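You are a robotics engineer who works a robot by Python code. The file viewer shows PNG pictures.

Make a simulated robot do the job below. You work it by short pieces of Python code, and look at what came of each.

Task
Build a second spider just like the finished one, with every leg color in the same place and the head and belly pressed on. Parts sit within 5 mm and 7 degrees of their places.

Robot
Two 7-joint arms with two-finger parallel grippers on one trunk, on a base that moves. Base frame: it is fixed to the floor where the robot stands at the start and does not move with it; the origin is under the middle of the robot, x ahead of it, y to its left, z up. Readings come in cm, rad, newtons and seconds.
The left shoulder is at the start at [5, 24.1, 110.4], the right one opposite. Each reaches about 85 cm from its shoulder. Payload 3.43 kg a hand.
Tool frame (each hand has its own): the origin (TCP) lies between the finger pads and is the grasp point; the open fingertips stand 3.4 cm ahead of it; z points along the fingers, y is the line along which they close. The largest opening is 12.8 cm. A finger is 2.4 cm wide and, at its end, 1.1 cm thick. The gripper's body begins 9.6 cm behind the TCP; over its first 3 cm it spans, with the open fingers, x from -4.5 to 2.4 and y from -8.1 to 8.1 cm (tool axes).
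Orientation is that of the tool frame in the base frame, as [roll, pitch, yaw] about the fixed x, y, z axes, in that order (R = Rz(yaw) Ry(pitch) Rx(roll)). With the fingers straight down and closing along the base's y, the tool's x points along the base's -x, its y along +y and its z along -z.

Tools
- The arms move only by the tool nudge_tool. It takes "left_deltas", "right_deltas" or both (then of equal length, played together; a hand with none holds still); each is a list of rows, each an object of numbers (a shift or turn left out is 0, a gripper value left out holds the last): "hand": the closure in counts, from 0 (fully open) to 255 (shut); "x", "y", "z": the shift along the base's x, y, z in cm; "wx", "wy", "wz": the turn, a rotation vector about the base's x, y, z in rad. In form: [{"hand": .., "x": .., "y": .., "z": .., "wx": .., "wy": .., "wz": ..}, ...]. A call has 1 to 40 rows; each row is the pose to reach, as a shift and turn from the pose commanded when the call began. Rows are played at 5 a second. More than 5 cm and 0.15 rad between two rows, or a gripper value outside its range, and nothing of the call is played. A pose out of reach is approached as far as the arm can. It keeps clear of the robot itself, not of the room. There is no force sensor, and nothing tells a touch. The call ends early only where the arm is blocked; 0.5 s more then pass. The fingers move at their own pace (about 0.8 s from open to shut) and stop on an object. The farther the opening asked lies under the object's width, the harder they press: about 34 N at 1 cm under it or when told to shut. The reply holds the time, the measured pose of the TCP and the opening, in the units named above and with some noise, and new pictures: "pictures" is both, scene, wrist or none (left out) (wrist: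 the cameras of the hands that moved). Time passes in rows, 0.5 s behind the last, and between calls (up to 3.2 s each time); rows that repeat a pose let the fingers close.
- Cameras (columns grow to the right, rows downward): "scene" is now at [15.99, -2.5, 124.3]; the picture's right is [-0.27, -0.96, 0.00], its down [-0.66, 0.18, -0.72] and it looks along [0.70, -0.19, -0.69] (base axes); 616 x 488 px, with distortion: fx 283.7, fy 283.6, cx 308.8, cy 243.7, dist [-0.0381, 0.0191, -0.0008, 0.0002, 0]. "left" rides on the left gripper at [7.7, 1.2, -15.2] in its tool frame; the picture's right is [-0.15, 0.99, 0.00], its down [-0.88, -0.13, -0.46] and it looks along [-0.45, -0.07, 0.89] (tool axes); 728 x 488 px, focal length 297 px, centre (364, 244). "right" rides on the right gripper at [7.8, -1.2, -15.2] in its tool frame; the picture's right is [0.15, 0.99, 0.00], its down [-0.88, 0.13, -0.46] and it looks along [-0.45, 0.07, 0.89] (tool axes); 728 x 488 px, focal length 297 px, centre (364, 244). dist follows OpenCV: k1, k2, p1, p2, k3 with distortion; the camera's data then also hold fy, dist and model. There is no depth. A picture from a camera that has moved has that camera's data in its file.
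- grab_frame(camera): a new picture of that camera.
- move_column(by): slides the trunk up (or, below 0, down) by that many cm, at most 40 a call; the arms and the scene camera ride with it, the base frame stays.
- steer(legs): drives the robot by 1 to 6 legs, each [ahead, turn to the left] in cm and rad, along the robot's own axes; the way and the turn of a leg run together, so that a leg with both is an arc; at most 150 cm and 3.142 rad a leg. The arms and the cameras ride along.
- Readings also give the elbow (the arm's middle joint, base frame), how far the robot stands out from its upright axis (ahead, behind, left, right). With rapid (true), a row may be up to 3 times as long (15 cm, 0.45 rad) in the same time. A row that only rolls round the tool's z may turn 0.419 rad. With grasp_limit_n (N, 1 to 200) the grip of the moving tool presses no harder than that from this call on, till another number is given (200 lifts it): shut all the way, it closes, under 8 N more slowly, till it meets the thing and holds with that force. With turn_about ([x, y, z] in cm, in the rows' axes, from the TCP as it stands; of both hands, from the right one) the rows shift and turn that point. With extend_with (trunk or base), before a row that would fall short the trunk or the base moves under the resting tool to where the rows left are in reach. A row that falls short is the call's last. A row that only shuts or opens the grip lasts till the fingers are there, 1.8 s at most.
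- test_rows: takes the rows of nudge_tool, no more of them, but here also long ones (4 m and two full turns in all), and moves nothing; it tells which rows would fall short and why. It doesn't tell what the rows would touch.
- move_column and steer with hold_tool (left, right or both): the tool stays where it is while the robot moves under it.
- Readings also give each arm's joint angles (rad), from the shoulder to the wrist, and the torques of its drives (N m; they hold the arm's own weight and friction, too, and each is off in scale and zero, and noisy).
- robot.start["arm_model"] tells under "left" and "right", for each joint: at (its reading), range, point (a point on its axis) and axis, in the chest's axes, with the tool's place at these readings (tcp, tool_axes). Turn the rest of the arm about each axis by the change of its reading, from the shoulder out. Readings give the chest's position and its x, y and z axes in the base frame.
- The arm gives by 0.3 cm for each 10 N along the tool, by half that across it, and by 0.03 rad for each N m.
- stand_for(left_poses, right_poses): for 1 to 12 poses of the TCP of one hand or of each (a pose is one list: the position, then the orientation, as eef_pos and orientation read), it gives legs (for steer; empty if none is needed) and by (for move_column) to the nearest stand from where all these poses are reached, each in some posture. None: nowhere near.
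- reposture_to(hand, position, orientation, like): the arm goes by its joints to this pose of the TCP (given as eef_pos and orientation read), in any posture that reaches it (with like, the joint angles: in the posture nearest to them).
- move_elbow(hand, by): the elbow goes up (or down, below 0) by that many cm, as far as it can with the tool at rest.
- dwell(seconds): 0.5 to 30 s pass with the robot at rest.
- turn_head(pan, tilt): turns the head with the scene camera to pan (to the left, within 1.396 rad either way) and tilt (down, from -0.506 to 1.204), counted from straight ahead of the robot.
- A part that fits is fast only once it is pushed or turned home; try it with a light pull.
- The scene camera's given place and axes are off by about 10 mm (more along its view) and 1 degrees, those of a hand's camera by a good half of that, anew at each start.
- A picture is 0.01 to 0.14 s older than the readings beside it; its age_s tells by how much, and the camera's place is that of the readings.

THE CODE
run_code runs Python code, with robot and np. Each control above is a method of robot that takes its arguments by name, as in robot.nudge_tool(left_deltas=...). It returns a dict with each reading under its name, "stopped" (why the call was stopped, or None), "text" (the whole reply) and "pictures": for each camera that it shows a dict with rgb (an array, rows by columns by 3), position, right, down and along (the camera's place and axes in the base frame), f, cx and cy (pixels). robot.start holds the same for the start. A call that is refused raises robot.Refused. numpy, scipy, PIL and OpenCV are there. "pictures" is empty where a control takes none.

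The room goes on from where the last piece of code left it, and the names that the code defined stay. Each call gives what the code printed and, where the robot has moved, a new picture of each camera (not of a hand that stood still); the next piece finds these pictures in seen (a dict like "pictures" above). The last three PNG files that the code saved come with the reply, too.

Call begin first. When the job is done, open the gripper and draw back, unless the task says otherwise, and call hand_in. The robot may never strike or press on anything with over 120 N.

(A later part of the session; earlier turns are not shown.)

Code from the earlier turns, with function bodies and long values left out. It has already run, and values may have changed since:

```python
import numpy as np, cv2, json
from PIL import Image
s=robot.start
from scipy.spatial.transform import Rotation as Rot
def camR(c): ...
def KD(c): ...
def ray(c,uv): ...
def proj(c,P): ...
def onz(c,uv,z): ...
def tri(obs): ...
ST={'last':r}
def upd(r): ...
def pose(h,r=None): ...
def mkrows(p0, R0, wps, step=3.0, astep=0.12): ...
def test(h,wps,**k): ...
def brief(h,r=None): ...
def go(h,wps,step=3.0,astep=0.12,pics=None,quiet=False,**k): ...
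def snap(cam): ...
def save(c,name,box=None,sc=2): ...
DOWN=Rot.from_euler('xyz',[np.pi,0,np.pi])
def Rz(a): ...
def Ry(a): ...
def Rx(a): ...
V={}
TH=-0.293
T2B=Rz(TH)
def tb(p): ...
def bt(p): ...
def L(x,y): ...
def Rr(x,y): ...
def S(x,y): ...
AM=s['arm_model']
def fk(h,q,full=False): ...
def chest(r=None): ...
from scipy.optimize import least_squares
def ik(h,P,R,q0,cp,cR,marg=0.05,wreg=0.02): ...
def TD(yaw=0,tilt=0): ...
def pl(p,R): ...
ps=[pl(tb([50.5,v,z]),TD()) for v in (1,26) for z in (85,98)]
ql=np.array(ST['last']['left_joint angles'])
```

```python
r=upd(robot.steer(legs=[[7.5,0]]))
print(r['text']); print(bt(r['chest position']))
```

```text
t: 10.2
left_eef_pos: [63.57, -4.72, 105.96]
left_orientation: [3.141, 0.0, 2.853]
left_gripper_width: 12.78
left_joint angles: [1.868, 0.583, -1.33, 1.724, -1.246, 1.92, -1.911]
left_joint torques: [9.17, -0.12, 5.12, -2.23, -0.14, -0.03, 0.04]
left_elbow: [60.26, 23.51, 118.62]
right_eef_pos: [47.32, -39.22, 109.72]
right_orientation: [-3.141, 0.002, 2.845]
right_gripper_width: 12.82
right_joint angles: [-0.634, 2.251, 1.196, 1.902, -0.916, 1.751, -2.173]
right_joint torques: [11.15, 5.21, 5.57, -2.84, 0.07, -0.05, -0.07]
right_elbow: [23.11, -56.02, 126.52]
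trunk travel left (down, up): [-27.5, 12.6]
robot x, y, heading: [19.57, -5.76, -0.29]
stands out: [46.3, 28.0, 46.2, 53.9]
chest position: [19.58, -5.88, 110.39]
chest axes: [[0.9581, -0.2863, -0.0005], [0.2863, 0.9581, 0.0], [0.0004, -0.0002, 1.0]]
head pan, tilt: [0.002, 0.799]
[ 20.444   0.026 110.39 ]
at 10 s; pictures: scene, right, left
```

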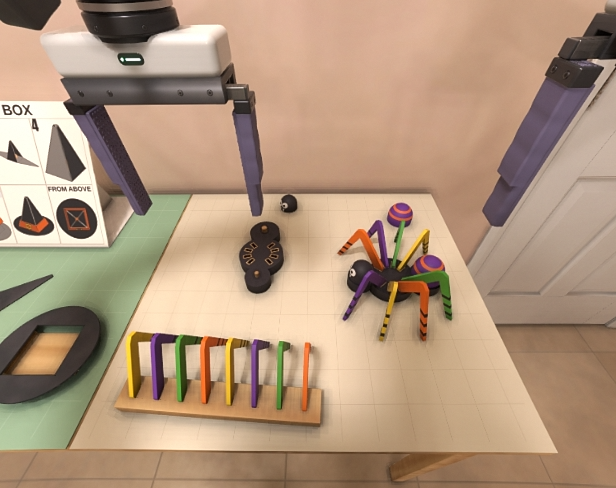

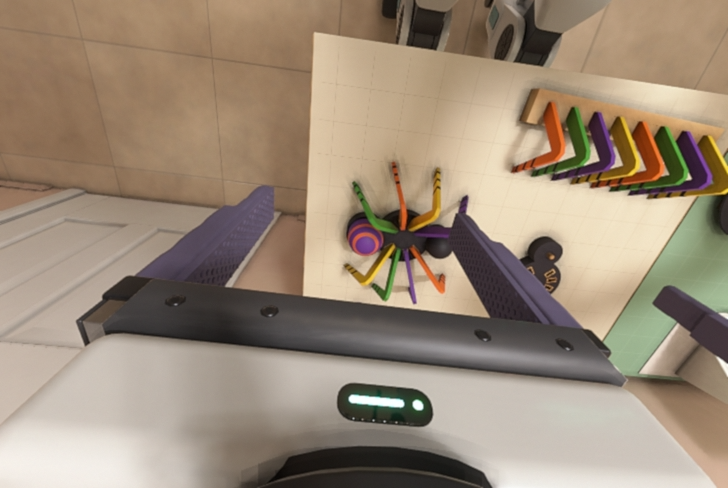

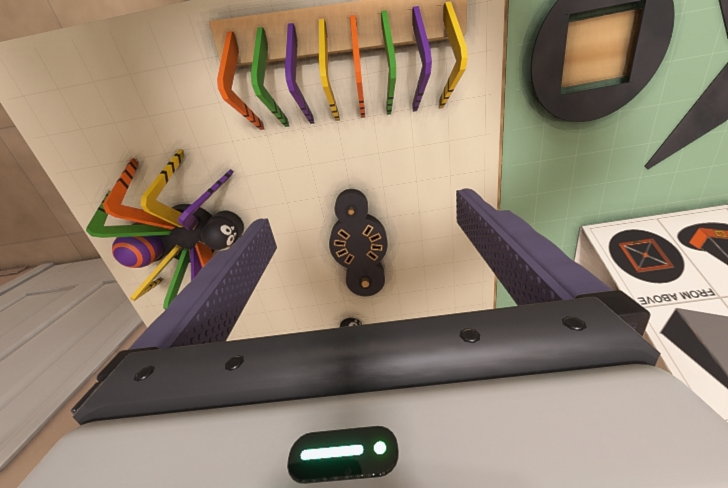

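```python
V['s2']=seen['scene'];V['r2']=seen['right'];V['l2']=seen['left']
def shot(cam,name,wait=0.6):
    if wait: upd(robot.dwell(seconds=wait))
    c=dict(snap(cam)); c['cam']=cam
    if cam!='scene': c['tool']=pose(cam)
    V[name]=c; return c
r=go('left',[(tb([75,10.5,100]),TD(),None),(tb([76,10.5,90]),TD(),None)])
c=shot('left','b0')
save(c,'a.png',(250,130,480,330),5)
print(pose('left')[1].inv().apply(c['position']-pose('left')[0]))
```

```text
left t 12.5 pos [75.94, -11.79, 89.92] rpy [3.141, 0.0, 2.853] w 12.78 q [1.66, 0.33, -1.614, 1.206, -1.487, 1.587, -2.265] elb [62.04, 15.1, 112.68]
   err [ 0.146  0.108 -0.08 ] [ 0.001 -0.     0.004]
[  7.602   1.227 -15.415]
at 13 s; pictures: scene, left, a.png
```

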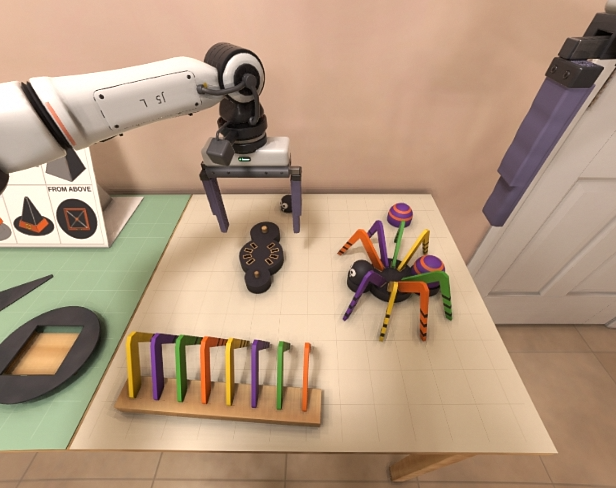

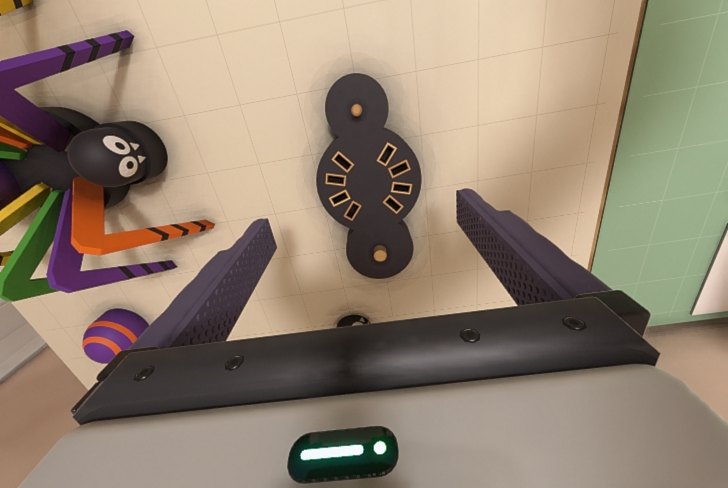

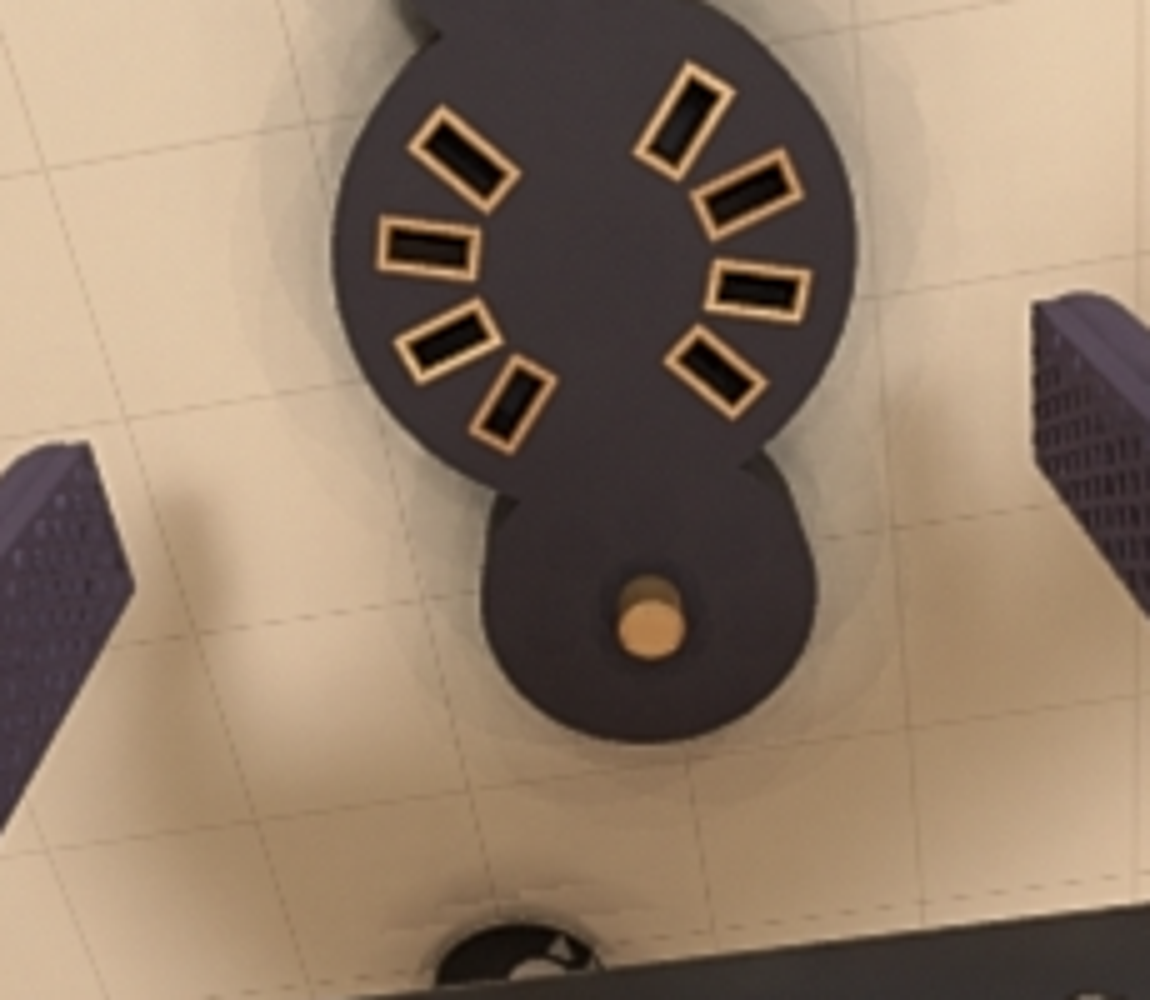

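```python
g0=None
for i in range(8):
    r=upd(robot.dwell(seconds=1.0 if i<5 else 4));c=snap('left')
    g=cv2.cvtColor(c['rgb'],cv2.COLOR_RGB2GRAY)[60:290,290:440].astype(np.float32)
    if g0 is None:g0=g
    sh=cv2.phaseCorrelate(g0.copy(),g.copy())[0]
    cp,cR=chest();P,RR=fk('left',r['left_joint angles'])
    print(r['t'],r['left_eef_pos'],r['left_orientation'],c['position'],c['along'],r['chest position'],cp+cR@P,np.round(sh,2))
```

```text
14.1 [75.96, -11.79, 89.97] [3.141, 0.002, 2.853] [ 68.98  -8.45 105.37] [ 0.414 -0.193 -0.889] [19.58, -5.88, 110.4] [ 75.875 -11.771  90.152] [0. 0.]
15.1 [75.95, -11.79, 89.97] [3.141, 0.002, 2.853] [ 68.98  -8.46 105.37] [ 0.414 -0.193 -0.889] [19.58, -5.88, 110.4] [ 75.836 -11.759  90.051] [0.03 0.01]
16.1 [75.95, -11.79, 89.97] [3.141, 0.002, 2.853] [ 68.98  -8.46 105.37] [ 0.414 -0.193 -0.889] [19.58, -5.88, 110.4] [ 75.836 -11.759  90.051] [0.03 0.03]
17.1 [75.95, -11.79, 89.97] [3.141, 0.002, 2.853] [ 68.98  -8.46 105.37] [ 0.414 -0.193 -0.889] [19.58, -5.88, 110.4] [ 75.836 -11.759  90.051] [0.01 0.02]
18.1 [75.95, -11.79, 89.97] [3.141, 0.002, 2.853] [ 68.98  -8.46 105.37] [ 0.414 -0.193 -0.889] [19.58, -5.88, 110.4] [ 75.836 -11.759  90.051] [0.03 0.02]
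22.1 [75.95, -11.79, 89.97] [3.141, 0.002, 2.853] [ 68.98  -8.46 105.37] [ 0.414 -0.193 -0.889] [19.58, -5.88, 110.4] [ 75.875 -11.771  90.152] [ 0.04 -0.  ]
26.1 [75.96, -11.79, 89.97] [3.141, 0.002, 2.853] [ 68.98  -8.46 105.37] [ 0.414 -0.193 -0.889] [19.58, -5.88, 110.4] [ 75.836 -11.759  90.051] [0.03 0.01]
30.1 [75.95, -11.79, 89.97] [3.141, 0.002, 2.853] [ 68.98  -8.46 105.37] [ 0.414 -0.193 -0.889] [19.58, -5.88, 110.4] [ 75.836 -11.759  90.051] [0.02 0.02]
at 30 s; pictures: scene
```

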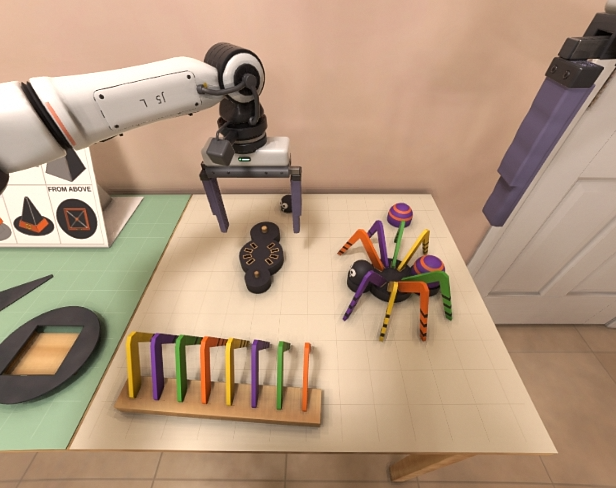

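```python
c=V['b0']
def Z(x,y): return (250+(x+.5)/5-.5,130+(y+.5)/5-.5)
sl=[Z(465,158),Z(429,247),Z(448,340),Z(514,404),Z(716,372),Z(758,290),Z(748,194),Z(685,121)]
Ps=onz(c,sl,80);print(bt(Ps));C=bt(Ps).mean(0);print(C)
d=bt(Ps)-C;print(np.degrees(np.arctan2(d[:,1],d[:,0])),np.hypot(d[:,0],d[:,1]))
for a in [40,75,110,145,180,215,250,285]:
    ar=np.radians(a)
    r=go('left',[(tb([C[0]+4.5*np.cos(ar),C[1]+4.5*np.sin(ar),91]),TD(ar),None)],quiet=True)
    c=shot('left','b%d'%a);brief('left')
    print(pose('left')[1].inv().apply(c['position']-pose('left')[0]))
ims=[V['b%d'%a]['rgb'][:330,180:550] for a in [40,75,110,145,180,215,250,285]]
save(np.vstack([np.hstack(ims[:4]),np.hstack(ims[4:])]),'a.png',sc=1)
```

```text
[[73.4    9.304 80.   ]
 [74.797  8.422 80.   ]
 [76.488  8.443 80.   ]
 [77.85   9.407 80.   ]
 [77.771 13.094 80.   ]
 [76.375 13.972 80.   ]
 [74.685 13.95  80.   ]
 [73.332 13.025 80.   ]]
[75.587 11.202 80.   ]
[-139.048 -105.863  -71.923  -38.427   40.902   74.121  108.174  141.056] [2.896 2.89  2.903 2.888 2.889 2.88  2.893 2.9  ]
left t 32.2 pos [79.69, -9.28, 91.11] rpy [-3.14, -0.001, -2.744] w 12.78 q [1.695, 0.333, -1.653, 1.059, -1.447, 1.593, -1.73] elb [62.03, 15.2, 113.74]
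[  7.631   1.081 -15.274]
left t 34.4 pos [77.87, -7.38, 90.98] rpy [-3.142, -0.002, -2.12] w 12.78 q [1.71, 0.431, -1.665, 1.229, -1.44, 1.58, -1.037] elb [61.89, 18.26, 114.39]
[  7.799   1.09  -15.224]
left t 36.7 pos [75.29, -6.51, 90.93] rpy [-3.141, 0.002, -1.514] w 12.78 q [1.735, 0.496, -1.698, 1.382, -1.421, 1.553, -0.349] elb [61.94, 20.31, 114.74]
[  7.759   0.925 -15.306]
left t 38.9 pos [72.92, -7.7, 91.09] rpy [-3.141, 0.003, -0.909] w 12.78 q [1.754, 0.49, -1.71, 1.464, -1.407, 1.539, 0.342] elb [61.68, 20.09, 115.36]
[  7.692   1.075 -15.174]
left t 41.1 pos [71.25, -9.65, 90.84] rpy [3.137, -0.005, -0.296] w 12.78 q [1.766, 0.45, -1.724, 1.496, -1.395, 1.513, 1.023] elb [61.9, 18.99, 115.7]
[  7.987   1.223 -15.275]
left t 43.3 pos [71.36, -12.49, 91.16] rpy [-3.137, 0.006, 0.32] w 12.78 q [1.787, 0.349, -1.761, 1.393, -1.346, 1.497, 1.625] elb [61.74, 15.83, 116.89]
[  7.814   1.191 -15.223]
left t 45.4 pos [72.99, -14.85, 91.06] rpy [3.141, -0.001, 0.929] w 12.78 q [1.787, 0.258, -1.789, 1.255, -1.323, 1.484, 2.183] elb [61.94, 13.11, 116.89]
[  7.873   1.002 -15.082]
left t 47.6 pos [75.56, -15.62, 90.82] rpy [-3.14, -0.002, 1.538] w 12.78 q [1.78, 0.188, -1.822, 1.08, -1.288, 1.487, 2.684] elb [61.44, 10.76, 116.5]
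[  7.71    1.055 -15.186]
at 48 s; pictures: scene, left, a.png
```

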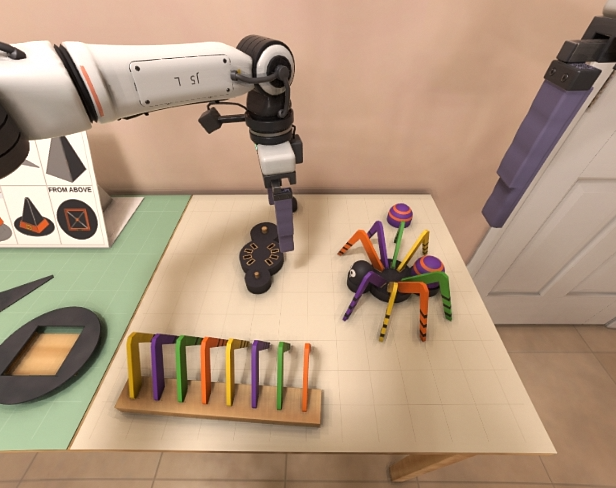

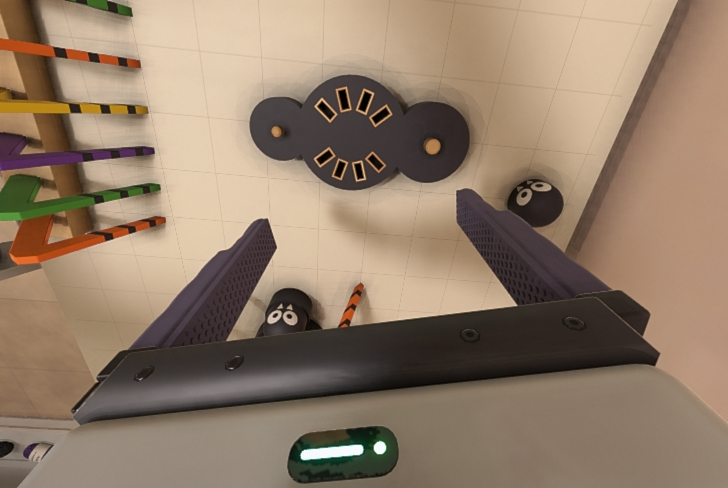

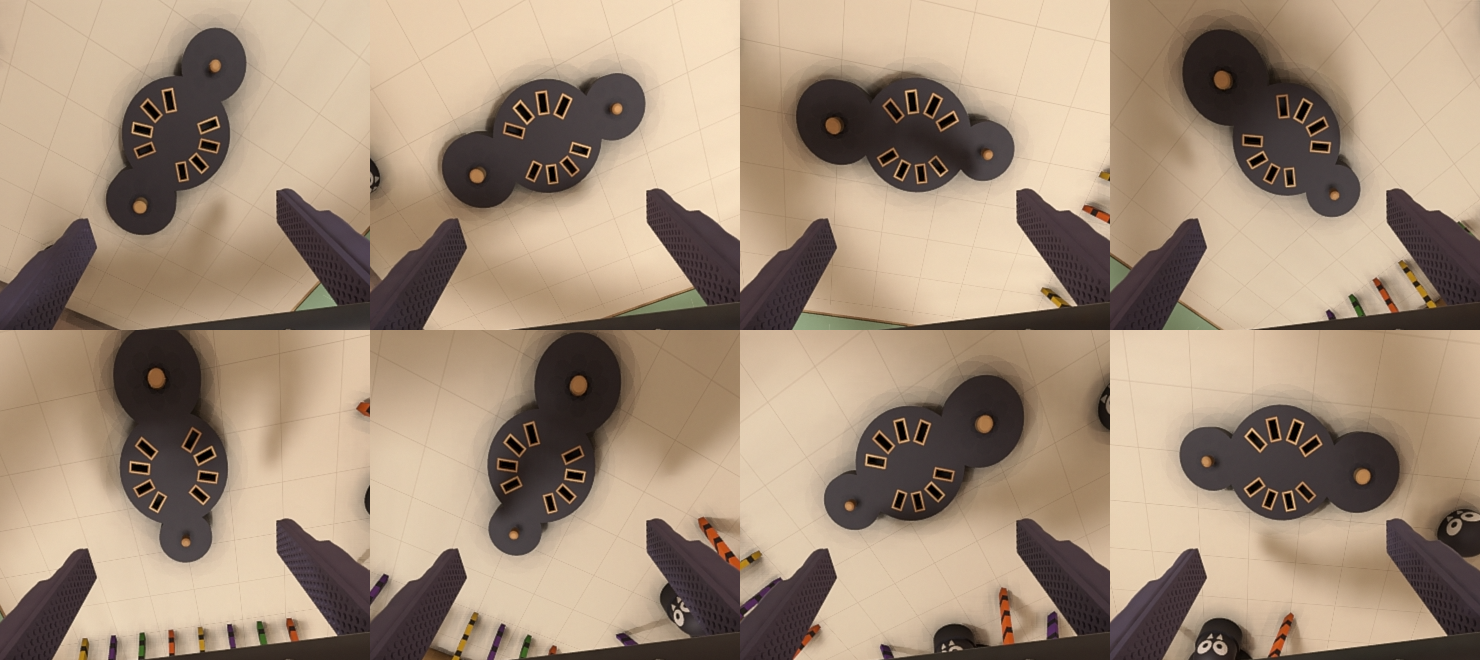

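```python
from scipy.ndimage import map_coordinates, gaussian_filter
def gray(c,ch=None):
    im=c['rgb'].astype(np.float32)
    return im[...,0] if ch is None else im@np.array(ch,np.float32)
def corr(c,x):
    # x: rotvec(3), shift(3) in camera frame, [df]
    R=camR(c);Rn=R@Rot.from_rotvec(x[:3]).as_matrix()
    d=dict(c);d['position']=c['position']+R@x[3:6];d['right'],d['down'],d['along']=Rn.T
    if len(x)>6: d['f']=c['f']+x[6]; 
    if len(x)>6 and 'fy' in c: d['fy']=c['fy']+x[6]
    if len(x)>8: d['cx']=c['cx']+x[7]; d['cy']=c['cy']+x[8]
    return d
def fproj(c,P):
    if 'dist' in c: return proj(c,P)
    Pc=(np.asarray(P)-c['position'])@camR(c)
    return Pc[...,:2]/Pc[...,2:]*c['f']+[c['cx'],c['cy']]
ANG=np.radians([40,73.333,106.667,140,-140,-106.667,-73.333,-40])
def slotc(b):
    a=b[3]+ANG; return tb(np.c_[b[0]+b[4]*np.cos(a),b[1]+b[4]*np.sin(a),np.full(8,b[2])])
def blobs(c):
    g=gray(c);big=cv2.resize(g,None,fx=4,fy=4,interpolation=cv2.INTER_CUBIC)
    m=(big<70).astype(np.uint8);n,lab,st,ce=cv2.connectedComponentsWithStats(m,connectivity=4)
    out=[]
    for i in range(1,n):
        if 250<st[i,4]<3500 and big[lab==i].min()<25: out.append((ce[i]+.5)/4-.5)
    return np.array(out)
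names=['b0']+['b%d'%a for a in [40,75,110,145,180,215,250,285]]
b=np.array([C[0],C[1],80,np.radians(1.1),2.89])
OB={}
for n in names:
    c=V[n];pr=fproj(c,slotc(b));bl=blobs(c)
    bl=bl[np.linalg.norm(bl-pr.mean(0),axis=1)<60]
    pr2=pr+bl.mean(0)-pr.mean(0) if len(bl)==8 else pr
    idx=[np.argmin(np.linalg.norm(bl-p,axis=1)) for p in pr2]
    OB[n]=bl[idx];print(n,len(bl),len(set(idx)),(OB[n]-pr).mean(0))
def f(x):
    return np.concatenate([(fproj(corr(V[n],x[5:]),slotc(x[:5]))-OB[n]).ravel() for n in names]+[x[5:8]/0.02*0.3,x[8:11]/0.6*0.3])
o=least_squares(f,np.r_[b,np.zeros(6)]);print(o.x,np.std(o.fun));X0=o.x
print(o.fun[:-6].reshape(len(names),8,2).mean(1))
```

```text
b0 8 8 [-0.157  0.089]
b40 8 8 [0.306 1.379]
b75 8 8 [0.266 1.279]
b110 8 8 [-1.252  4.087]
b145 8 8 [-0.976  5.136]
b180 8 8 [-3.51   2.661]
b215 8 8 [-4.966  2.724]
b250 8 8 [-6.109 -0.07 ]
b285 8 8 [-4.356  0.42 ]
[75.422 11.346 81.806  0.008  2.816 -0.001 -0.013  0.011  0.4    0.513 -1.145] 0.7071878167338809
[[ 0.04  -0.115]
 [-0.229 -0.846]
 [-0.082  1.06 ]
 [ 0.522 -0.387]
 [-1.223 -0.831]
 [-0.19   1.118]
 [ 0.129  0.001]
 [ 1.078  1.009]
 [-0.044 -1.001]]
at 48 s; pictures: none, as the robot has not moved
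```

```python
QS={'b0':[1.66,0.33,-1.614,1.206,-1.487,1.587,-2.265],'b40':[1.695,0.333,-1.653,1.059,-1.447,1.593,-1.73],'b75':[1.71,0.431,-1.665,1.229,-1.44,1.58,-1.037],'b110':[1.735,0.496,-1.698,1.382,-1.421,1.553,-0.349],'b145':[1.754,0.49,-1.71,1.464,-1.407,1.539,0.342],'b180':[1.766,0.45,-1.724,1.496,-1.395,1.513,1.023],'b215':[1.787,0.349,-1.761,1.393,-1.346,1.497,1.625],'b250':[1.787,0.258,-1.789,1.255,-1.323,1.484,2.183],'b285':[1.78,0.188,-1.822,1.08,-1.288,1.487,2.684]}
MP={'left':np.array([7.7,1.2,-15.2]),'right':np.array([7.8,-1.2,-15.2])}
MR={'left':Rot.from_matrix(camR(dict(right=[-.145,.989,0],down=[-.88,-.129,-.456],along=[-.451,-.066,.89]))),'right':Rot.from_matrix(camR(dict(right=[.145,.989,0],down=[-.88,.129,-.456],along=[-.451,.066,.89])))}
def camfrom(c,p,R,h='left'):
    d=dict(c);d['position']=p+R.apply(MP[h]);d['right'],d['down'],d['along']=(R*MR[h]).as_matrix().T;return d
cp,cR=chest()
for n in names:
    c=V[n];p,R=c['tool'];P,RR=fk('left',QS[n]);c['fk']=(cp+cR@P,Rot.from_matrix(cR@RR))
    a=camfrom(c,p,R);bb=camfrom(c,*c['fk'])
    print(n,a['position']-c['position'],bb['position']-c['position'],1000*Rot.from_matrix(camR(a)@camR(c).T).as_rotvec(),1000*Rot.from_matrix(camR(bb)@camR(c).T).as_rotvec())
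def avgc(cs):
    d=dict(cs[0]);d['position']=np.mean([c['position'] for c in cs],0)
    for k in ('right','down','along'): d[k]=np.mean([c[k] for c in cs],0)
    return d
for lab,fn in [('cam',lambda c:c),('tool',lambda c:camfrom(c,*c['tool'])),('fk',lambda c:camfrom(c,*c['fk'])),('cam+tool',lambda c:avgc([c,camfrom(c,*c['tool'])])),('all',lambda c:avgc([c,camfrom(c,*c['tool']),camfrom(c,*c['fk'])]))]:
    CC={n:fn(V[n]) for n in names}
    def f(x):
        return np.concatenate([(fproj(corr(CC[n],x[5:]),slotc(x[:5]))-OB[n]).ravel() for n in names]+[x[5:8]/0.01*1,x[8:11]/0.4*1])
    o=least_squares(f,np.r_[b,np.zeros(6)]);print(lab,o.x,np.std(o.fun[:-6]),np.std(o.fun[:-6].reshape(-1,8,2)-o.fun[:-6].reshape(-1,8,2).mean(1)[:,None]))
```

```text
b0 [-0.102  0.002 -0.215] [-0.054  0.037 -0.008] [ 0.181 -0.705  3.634] [-0.429  1.056  3.396]
b40 [-0.109  0.083 -0.074] [-0.044  0.075  0.167] [-1.125 -1.399  0.858] [ 0.6   -0.269  1.798]
b75 [-0.042  0.141 -0.024] [-0.034  0.131  0.251] [-2.228  1.418  2.299] [-0.398 -0.018  2.143]
b110 [-0.278  0.043 -0.106] [-0.135  0.053 -0.073] [-0.402 -1.447  3.092] [ 0.069 -0.967  2.252]
b145 [-0.094 -0.083  0.026] [ 0.038 -0.074  0.044] [0.872 1.068 1.078] [ 1.008 -1.823  1.564]
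b180 [-0.267  0.105 -0.076] [-0.204 -0.013  0.048] [-2.161 -0.199 -0.329] [ 0.222 -2.302  0.189]
b215 [-0.105 -0.045 -0.022] [-0.075 -0.13  -0.048] [2.001 0.595 2.466] [-0.193 -2.225  0.976]
b250 [ 0.054 -0.257  0.118] [-0.047 -0.255  0.003] [ 1.669 -0.118  1.16 ] [ 0.871 -1.144  1.15 ]
b285 [ 0.145 -0.015  0.013] [0.11  0.008 0.006] [ 2.159  0.467 -1.082] [0.821 0.692 0.54 ]
cam [75.42  11.346 80.625  0.015  2.814  0.    -0.001  0.008  0.143  0.007 -0.074] 0.7267578455539487 0.12898546105952893
tool [75.341 11.335 79.859  0.027  2.893  0.     0.005 -0.001 -0.011 -0.121 -0.127] 0.6112046302378502 0.1323776998685263
fk [75.416 11.346 79.568  0.022  2.925  0.002 -0.001  0.002  0.133 -0.14  -0.073] 0.3319443459880984 0.15491347646472708
cam+tool [75.38  11.34  80.303  0.021  2.848  0.     0.002  0.003  0.051 -0.044 -0.104] 0.500914224153872 0.1202042483399007
all [75.392 11.342 80.059  0.021  2.871  0.001  0.001  0.003  0.072 -0.082 -0.073] 0.321522047762445 0.12290121081006089
at 48 s; pictures: none, as the robot has not moved
```

```python
RD=[]
def upd(r):
    if 'right_eef_pos' in r:
        ST['last']=r;RD.append({k:v for k,v in r.items() if k not in('pictures','text')})
    if r.get('stopped'): print('STOPPED:',r['stopped'])
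    return r
def rawpose(h,r=None):
    r=r or ST['last']
    return np.array(r[h+'_eef_pos'],float),Rot.from_euler('xyz',r[h+'_orientation'])
def fkpose(h,r=None):
    r=r or ST['last'];cp,cR=chest(r);P,RR=fk(h,r[h+'_joint angles']);return cp+cR@P,Rot.from_matrix(cR@RR)
def blend(ps,w):
    w=np.array(w)/np.sum(w)
    return sum(a*p[0] for a,p in zip(w,ps)),Rot.concatenate([p[1] for p in ps]).mean(weights=w)
def pose(h,r=None): return blend([fkpose(h,r),rawpose(h,r)],[.75,.25])
def camtool(c,h):
    R=Rot.from_matrix(camR(c))*MR[h].inv();return c['position']-R.apply(MP[h]),R
def shot(cam,name,wait=0.5):
    if wait: upd(robot.dwell(seconds=wait))
    c=dict(snap(cam)); c['cam']=cam;c['rd']=RD[-1]
    if cam!='scene':
        c['raw']=rawpose(cam);c['fk']=fkpose(cam);c['ct']=camtool(c,cam);c['tool']=blend([c['fk'],c['raw'],c['ct']],[.6,.2,.2])
    V[name]=c; return c
for n in names:
    c=V[n];c['raw']=c['tool'];c['ct']=camtool(c,'left');c['tool']=blend([c['fk'],c['raw'],c['ct']],[.6,.2,.2])
views=[('c1',[77,2,99],250,0),('c2',[70,2,92],250,0),('c3',[80,12,98],180,0),('c4',[66,17,96],180,0),('c5',[66,10,97],90,0),('c6',[79,17,92],90,0),('c7',[75,20,97],0,0),('c8',[72,3,93],0,0),('c9',[75,11,88],0,-0.45),('c10',[71,11,96],0,0.0)]
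cur=285
for n,p,a,t in views:
    mid=TD(np.radians((cur+a)/2),t/2);cur=a
    pm=(pose('left')[0]+tb(p))/2;pm[2]=max(pm[2],95)
    r=go('left',[(pm,mid,None),(tb(p),TD(np.radians(a),t),None)],quiet=True,astep=0.14)
    c=shot('left',n);print(n,bt(c['tool'][0]),c['raw'][0]-c['fk'][0],c['ct'][0]-c['fk'][0])
ims=[cv2.resize(V[v[0]]['rgb'],(364,244)) for v in views]
ims+= [ims[0]*0]*2
save(np.vstack([np.hstack(ims[i:i+4]) for i in (0,4,8)]),'a.png',sc=1)
```

```text
c1 [76.937  2.075 99.041] [-0.183  0.013 -0.089] [-0.046  0.029  0.097]
c2 [70.013  1.889 92.053] [0.076 0.12  0.028] [0.078 0.116 0.079]
c3 [79.982 12.128 97.879] [ 0.013  0.112 -0.016] [0.232 0.197 0.08 ]
c4 [65.898 17.075 96.276] [-0.028 -0.127  0.049] [ 0.195 -0.038 -0.123]
c5 [66.11   9.873 96.821] [-0.111  0.017  0.289] [ 0.079 -0.043  0.107]
c6 [79.207 17.251 91.937] [-0.168 -0.096  0.097] [ 0.145 -0.041  0.123]
c7 [74.838 19.822 97.123] [ 0.132 -0.028 -0.004] [-0.051 -0.1   -0.048]
c8 [72.008  2.795 92.837] [-0.047 -0.    -0.016] [-0.102 -0.16  -0.032]
c9 [74.836 10.935 88.018] [ 0.095  0.026 -0.071] [ 0.005 -0.027 -0.044]
c10 [71.074 11.186 96.228] [-0.075  0.096  0.009] [ 0.13  -0.11   0.028]
at 71 s; pictures: scene, left, a.png
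```

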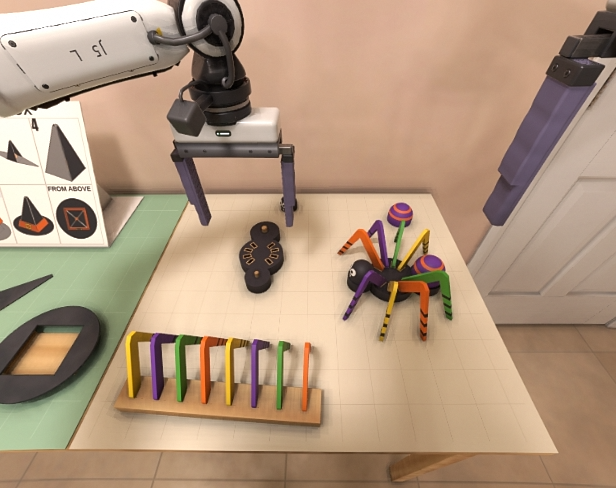

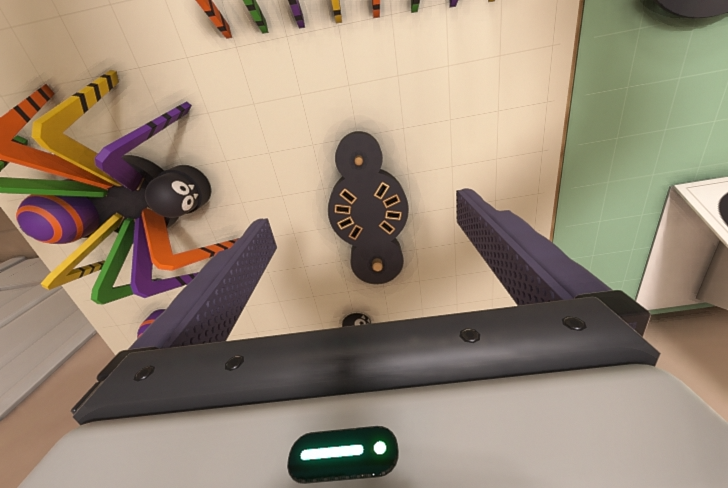

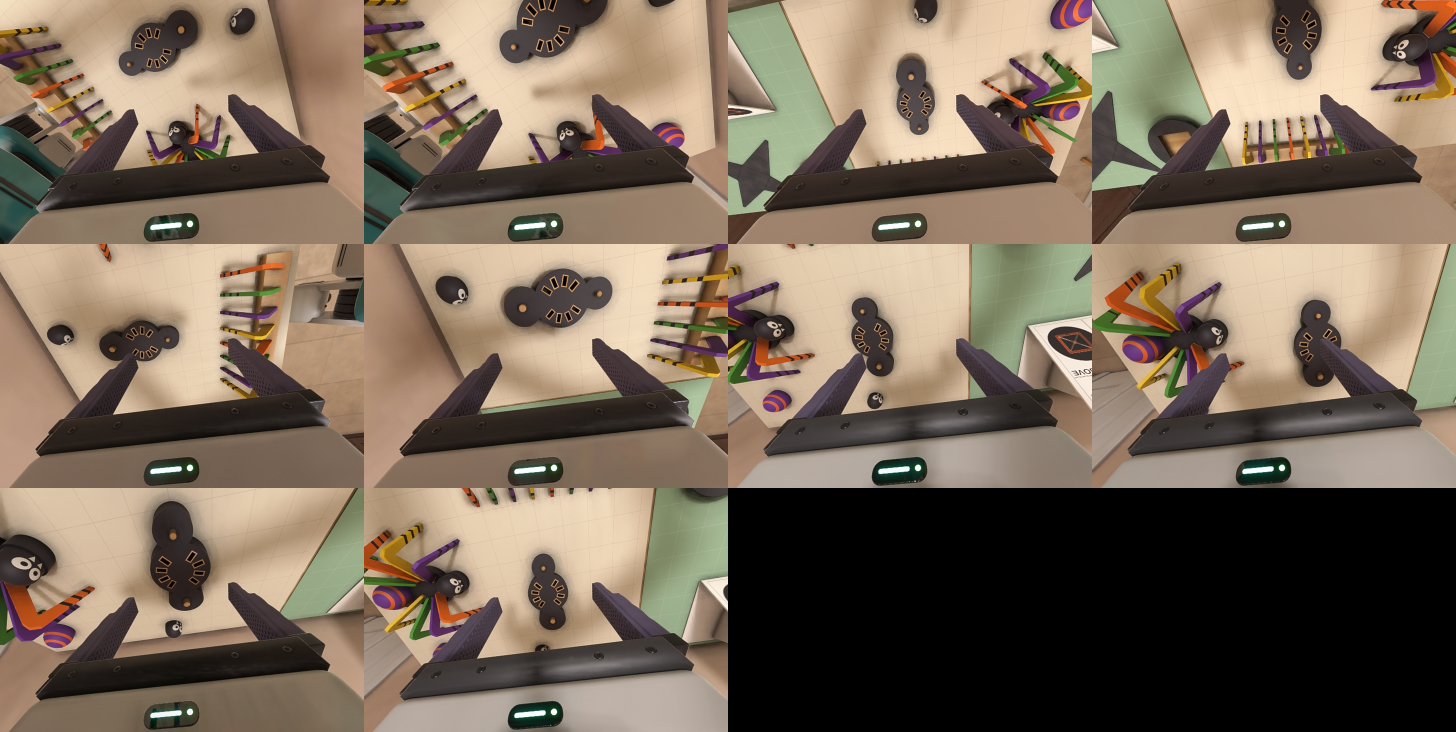

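```python
HE={'left':np.zeros(6),'right':np.zeros(6),'scene':np.zeros(6)}
def cam(c,x=None):
    if isinstance(c,str): c=V[c]
    h=c['cam']
    if h=='scene': return corr(c,HE[h] if x is None else x)
    return corr(camfrom(c,*c['tool'],h),HE[h] if x is None else x)
def slotobs(c,b,tol=4):
    cc=cam(c);pr=fproj(cc,slotc(b));bl=blobs(c)
    if len(bl)==0: return np.full((8,2),np.nan)
    D=np.linalg.norm(pr[:,None]-bl[None],axis=2);out=bl[D.argmin(1)].copy();out[D.min(1)>tol]=np.nan
    return out
b=np.array([75.40,11.345,79.9,0.021,2.89]);HE['left']=np.array([.001,0,.003,.09,-.1,-.07])
allb=names+[v[0] for v in views]
OB={n:slotobs(V[n],b,5) for n in allb}
print({n:int(np.isfinite(OB[n][:,0]).sum()) for n in allb})
def toolpert(c,d):
    e=dict(c);p,R=c['tool'];e['tool']=(p+d[:3],Rot.from_rotvec(d[3:])*R);return e
use=[n for n in allb if np.isfinite(OB[n][:,0]).sum()>=6]
def f(x,df=False):
    out=[]
    for i,n in enumerate(use):
        d=x[12+6*i:18+6*i]
        e=(fproj(cam(toolpert(V[n],d),x[5:12]),slotc(x[:5]))-OB[n]).ravel()/0.15
        out+= [np.nan_to_num(e),d[:3]/0.04,d[3:]/0.001]
    return np.concatenate(out+[x[5:8]/0.01,x[8:11]/0.4,x[11:12]/1.0])
o=least_squares(f,np.r_[b,HE['left'],0,np.zeros(6*len(use))],loss='soft_l1',x_scale='jac')
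print(o.x[:12],np.std(o.fun));Cv=np.linalg.inv(o.jac.T@o.jac);print(np.sqrt(np.diag(Cv))[:12])
for i,n in enumerate(use):print(n,o.x[12+6*i:15+6*i],1000*o.x[15+6*i:18+6*i],np.std(o.fun[22*i:22*i+16])*.15)
```

```text
{'b0': 8, 'b40': 8, 'b75': 8, 'b110': 8, 'b145': 8, 'b180': 8, 'b215': 8, 'b250': 8, 'b285': 8, 'c1': 8, 'c2': 8, 'c3': 8, 'c4': 8, 'c5': 7, 'c6': 8, 'c7': 8, 'c8': 6, 'c9': 8, 'c10': 8}
[75.386 11.324 80.309  0.021  2.903  0.003  0.004  0.005  0.006  0.195 -0.603  0.315] 1.2346713818558352
[0.013 0.013 0.117 0.003 0.007 0.002 0.002 0.002 0.062 0.095 0.123 0.778]
b0 [-0.039 -0.016 -0.038] [-0.088  0.222 -0.   ] 0.10474246322044224
b40 [-0.045 -0.038 -0.072] [-0.137  0.139  0.103] 0.11639263839996902
b75 [ 0.023  0.007 -0.09 ] [ 0.139 -0.161 -0.06 ] 0.12178754575914105
b110 [-0.023 -0.037  0.012] [-0.122  0.14  -0.166] 0.11306611002698755
b145 [-0.006  0.006 -0.028] [ 0.092  0.072 -0.13 ] 0.11889340827947019
b180 [-0.026 -0.009 -0.006] [-0.056  0.163  0.037] 0.12303349597058218
b215 [-0.008 -0.013  0.026] [-0.076 -0.005  0.036] 0.12372975834128512
b250 [ 0.001 -0.016 -0.001] [-0.112 -0.013  0.257] 0.11537871078425471
b285 [-0.028 -0.001  0.025] [-0.025  0.188  0.242] 0.11379193438809897
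c1 [-0.016 -0.026  0.006] [-0.256  0.164 -0.201] 0.10116910671821543
c2 [0.011 0.043 0.115] [ 0.534 -0.4    0.188] 0.6203059979719588
c3 [0.012 0.066 0.004] [ 0.43  -0.14  -0.033] 0.0810178593905768
c4 [ 0.078 -0.039  0.007] [-0.326 -0.378  0.07 ] 0.12254425252288575
c5 [0.077 0.017 0.029] [ 0.25  -0.539  0.148] 0.07869806392117759
c6 [-0.013  0.028  0.059] [ 0.125  0.176 -0.201] 0.11320721685201396
c7 [ 0.009  0.03  -0.002] [ 0.209 -0.056  0.154] 0.09020159965846411
c8 [ 0.012 -0.065 -0.022] [-0.313  0.007 -0.496] 0.45279070413748757
c9 [ 0.001  0.025 -0.031] [ 0.279  0.014 -0.046] 0.12341587904934395
c10 [0.035 0.047 0.01 ] [ 0.317 -0.284  0.142] 0.06384925955802162
at 71 s; pictures: none, as the robot has not moved
```

```python
OB['c2'][np.linalg.norm(fproj(cam('c2',o.x[5:12]),slotc(o.x[:5]))-OB['c2'],axis=1)>1.5]=np.nan
OB['c8'][np.linalg.norm(fproj(cam('c8',o.x[5:12]),slotc(o.x[:5]))-OB['c8'],axis=1)>1.5]=np.nan
use=[n for n in use if n not in('c2','c8')]
o=least_squares(f,np.r_[b,HE['left'],0,np.zeros(6*len(use))],loss='soft_l1',x_scale='jac')
print(o.x[:12],np.std(o.fun))
HE['left']=o.x[5:12].copy();BODY=o.x[:5].copy()
from PIL import ImageDraw
def over(c,name,box,sc,polys=(),pts=(),cc=None,gamma=1.0,ret=False):
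    if isinstance(c,str): c=V[c]
    cc=cc or cam(c);x0,y0,x1,y1=box
    im=c['rgb'][y0:y1,x0:x1]
    if gamma!=1: im=(255*(im/255.)**gamma).astype(np.uint8)
    I=Image.fromarray(im).resize((int((x1-x0)*sc),int((y1-y0)*sc)),Image.BICUBIC);d=ImageDraw.Draw(I)
    tf=lambda P:(fproj(cc,np.array(P,float).reshape(-1,3))-[x0,y0]+.5)*sc-.5
    for pl_ in polys:
        col='cyan'
        if isinstance(pl_,tuple): pl_,col=pl_
        d.line([tuple(p) for p in tf(pl_)],fill=col,width=1)
    for p in (tf(pts) if len(pts) else []): d.ellipse([p[0]-2,p[1]-2,p[0]+2,p[1]+2],outline='red')
    if ret: return np.array(I)
    I.save(name)
c=V['b110'];p,R=c['tool']
fp=[p+R.apply([[1.2,sg*6.39,-6],[1.2,sg*6.39,3.4],[-1.2,sg*6.39,3.4],[-1.2,sg*6.39,-6]]) for sg in(-1,1)]
a=over(c,'',(190,190,300,300),6,fp,gamma=.6,ret=True);b_=over(c,'',(430,170,540,280),6,fp,gamma=.6,ret=True)
save(np.hstack([a,b_]),'a.png',sc=1)
save(V['c9'],'b.png',(0,60,260,330),4)
```

```text
[75.388 11.325 80.292  0.022  2.903  0.002  0.005  0.004 -0.013  0.137 -0.529 -0.424] 0.6916949867900795
at 71 s; pictures: a.png, b.png
```

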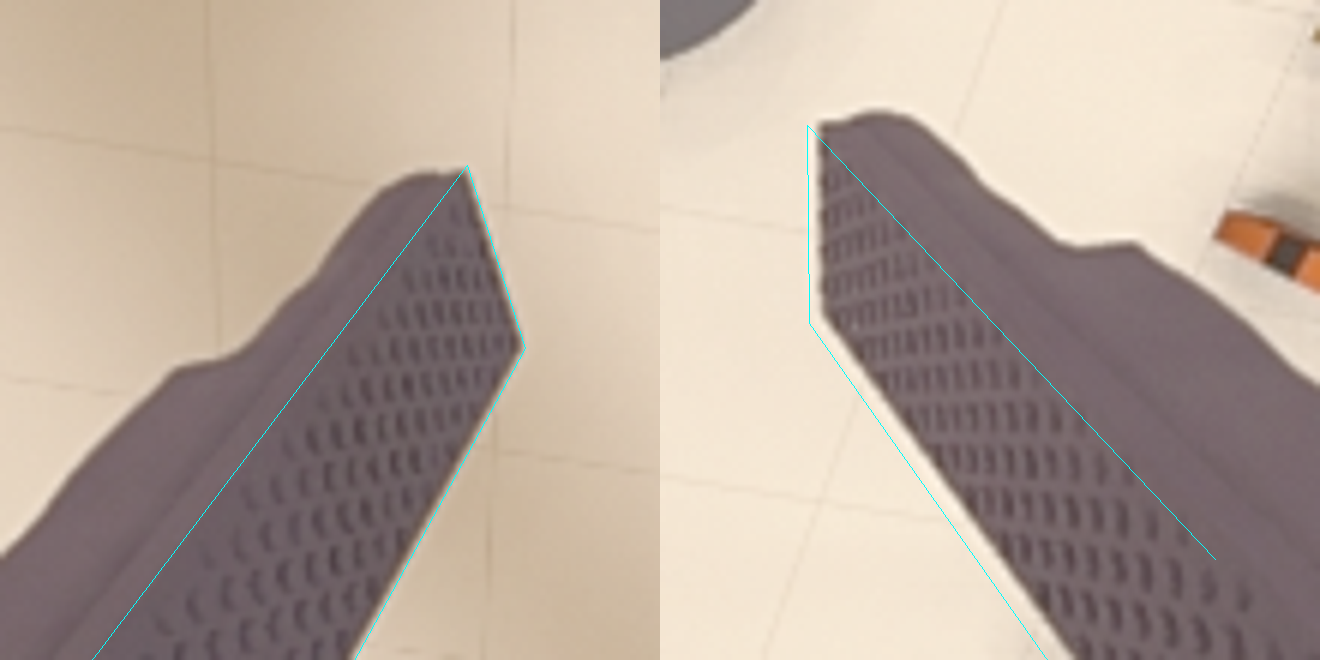

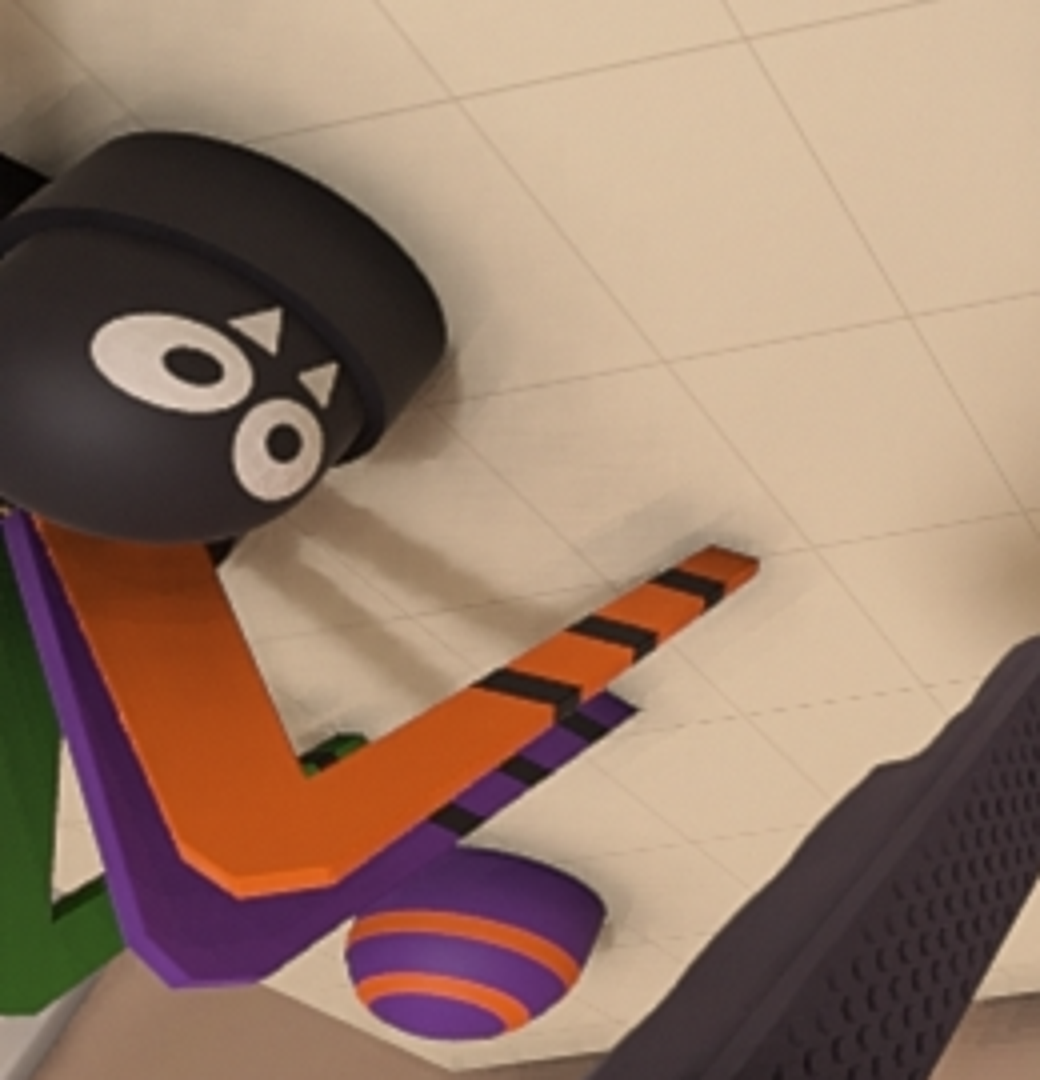

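```python
r=go('right',[(tb([46,-36,110]),TD(),None)])
w=[(tb([60,6,99]),TD(np.radians(45),-0.2),None),(tb([52,-2,92.5]),TD(np.radians(90),-0.65),None)]
print(test('left',w))
```

```text
right t 72.9 pos [33.59, -47.55, 109.86] rpy [3.139, 0.001, 2.845] w 12.82 q [0.112, 1.82, 0.642, 2.135, -0.895, 2.012, -2.342] elb [9.79, -59.17, 119.59]
   err [ 0.042  0.198 -0.108] [ 0.003 -0.003 -0.003]
every row is in reach
at 73 s; pictures: scene, right
```

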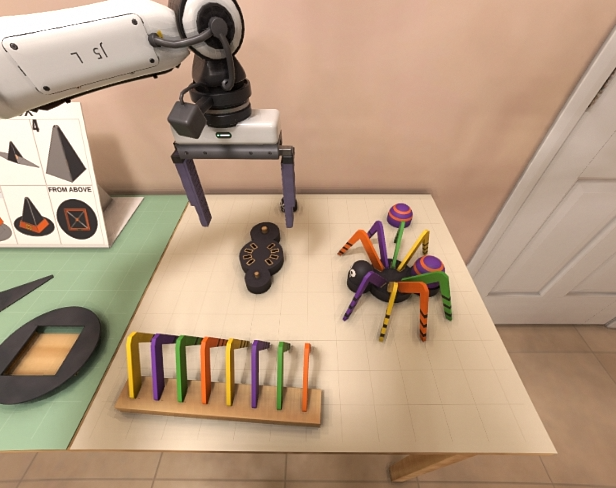

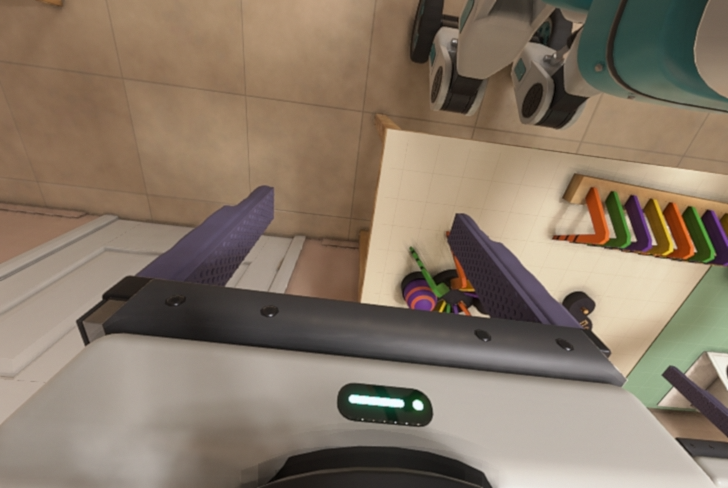

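```python
r=go('left',w)
c=shot('left','k1')
save(c,'a.png',(230,0,500,260),4.5)
```

```text
left t 76.7 pos [49.32, -17.15, 92.53] rpy [-3.139, 0.654, -1.855] w 12.78 q [1.794, -0.305, -1.735, 1.431, -1.239, 2.025, 0.141] elb [55.07, -3.3, 116.52]
   err [ 0.109 -0.158 -0.007] [ 0.003 -0.004  0.008]
at 77 s; pictures: scene, left, a.png
```

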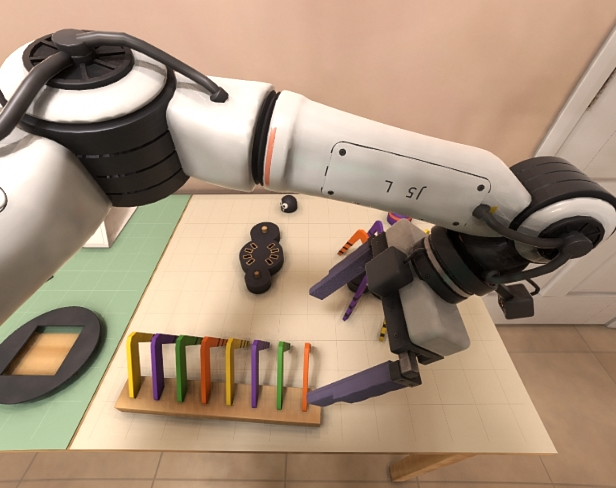

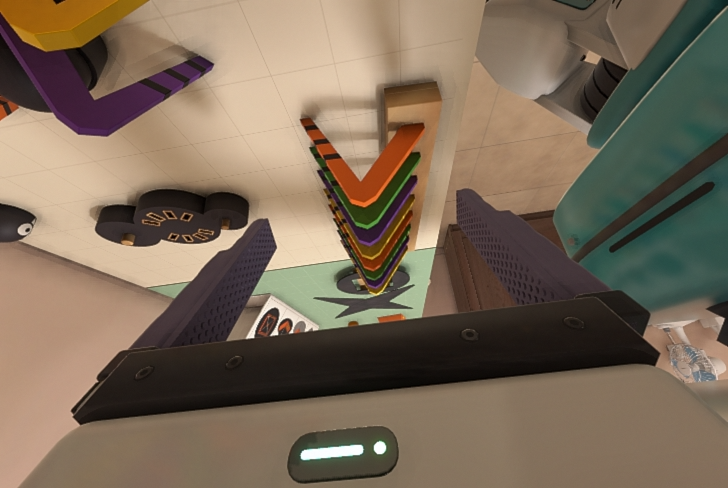

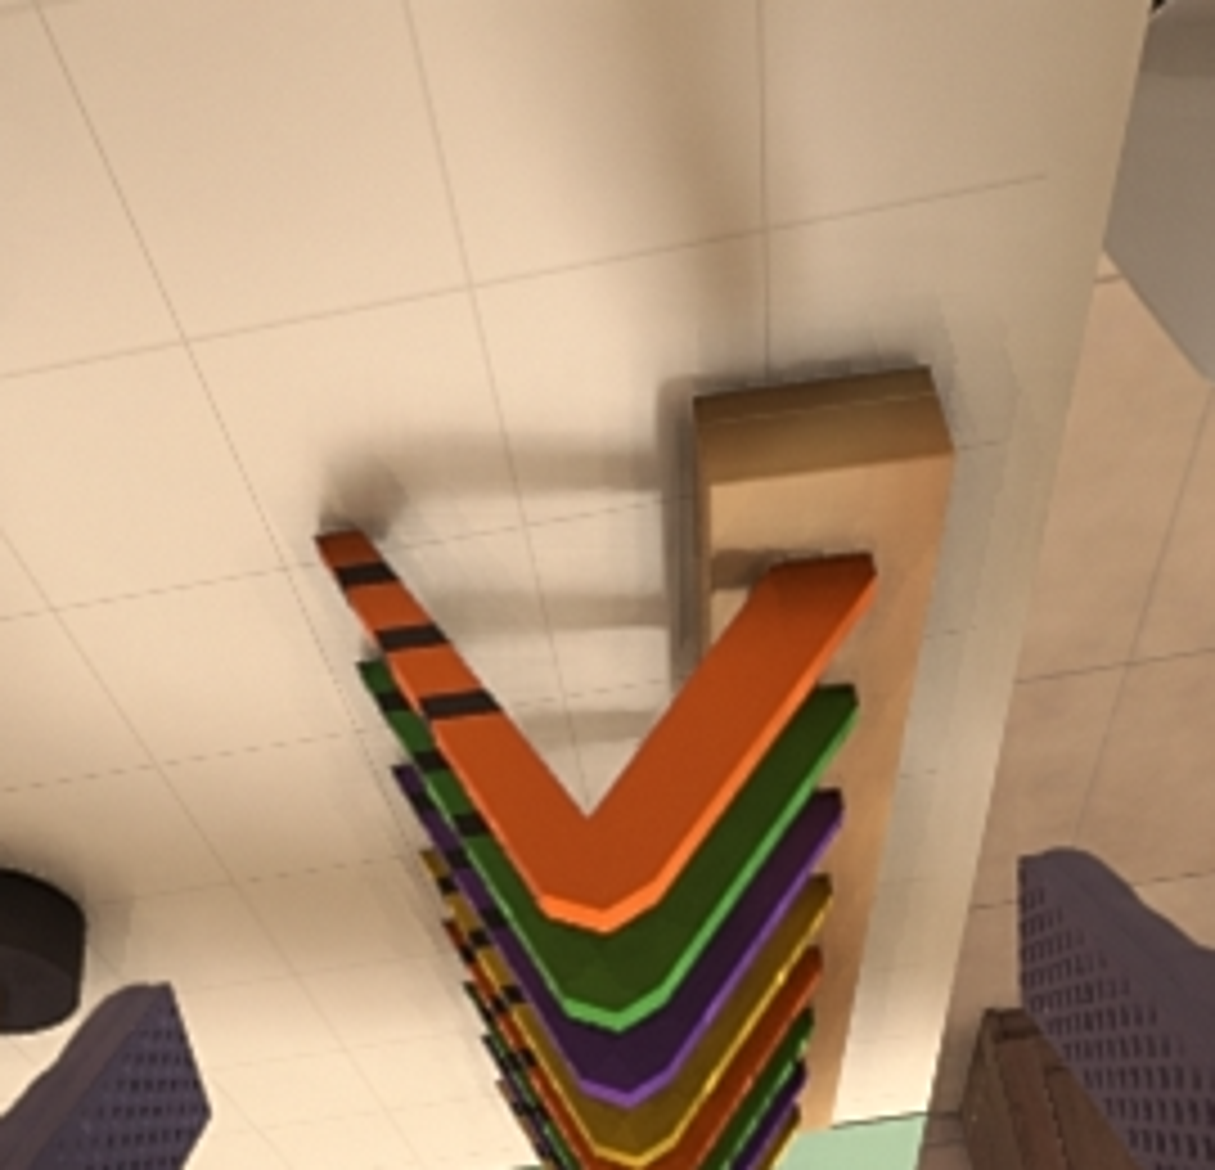

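```python
r=go('left',[(tb([54,2,97]),TD(np.radians(45),-0.25),None),(tb([54,2,94]),TD(0),None)],quiet=True)
c=shot('left','k2');brief('left')
r=go('left',[(tb([54,13,94]),TD(0),None)],quiet=True)
c=shot('left','k3');brief('left')
r=go('left',[(tb([54,24,94]),TD(0),None)],quiet=True)
c=shot('left','k4');brief('left')
r=go('left',[(tb([62,20,94]),TD(0),230)],quiet=True)
c=shot('left','k5',1.0);brief('left')
save(np.vstack([np.hstack([V['k2']['rgb'][:320],V['k3']['rgb'][:320]]),np.hstack([V['k4']['rgb'][:320],V['k5']['rgb'][:320]])]),'a.png',sc=1)
```

```text
left t 81.1 pos [52.27, -13.74, 93.95] rpy [-3.139, -0.007, 2.849] w 12.78 q [1.785, 0.321, -1.534, 1.974, -1.337, 1.583, -1.484] elb [61.66, 14.7, 116.72]
left t 82.9 pos [55.62, -2.92, 93.99] rpy [3.14, 0.004, 2.853] w 12.78 q [1.778, 0.714, -1.529, 2.196, -1.342, 1.625, -1.651] elb [59.96, 26.75, 115.52]
left t 84.6 pos [58.35, 7.17, 93.86] rpy [-3.137, 0.002, 2.84] w 12.78 q [1.782, 1.091, -1.524, 2.276, -1.346, 1.681, -1.951] elb [54.03, 36.83, 113.86]
left t 86.8 pos [65.17, 1.09, 94.08] rpy [-3.141, -0.004, 2.848] w 1.23 q [1.759, 0.836, -1.557, 1.948, -1.395, 1.667, -2.023] elb [58.65, 29.98, 114.2]
at 87 s; pictures: scene, left, a.png
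```

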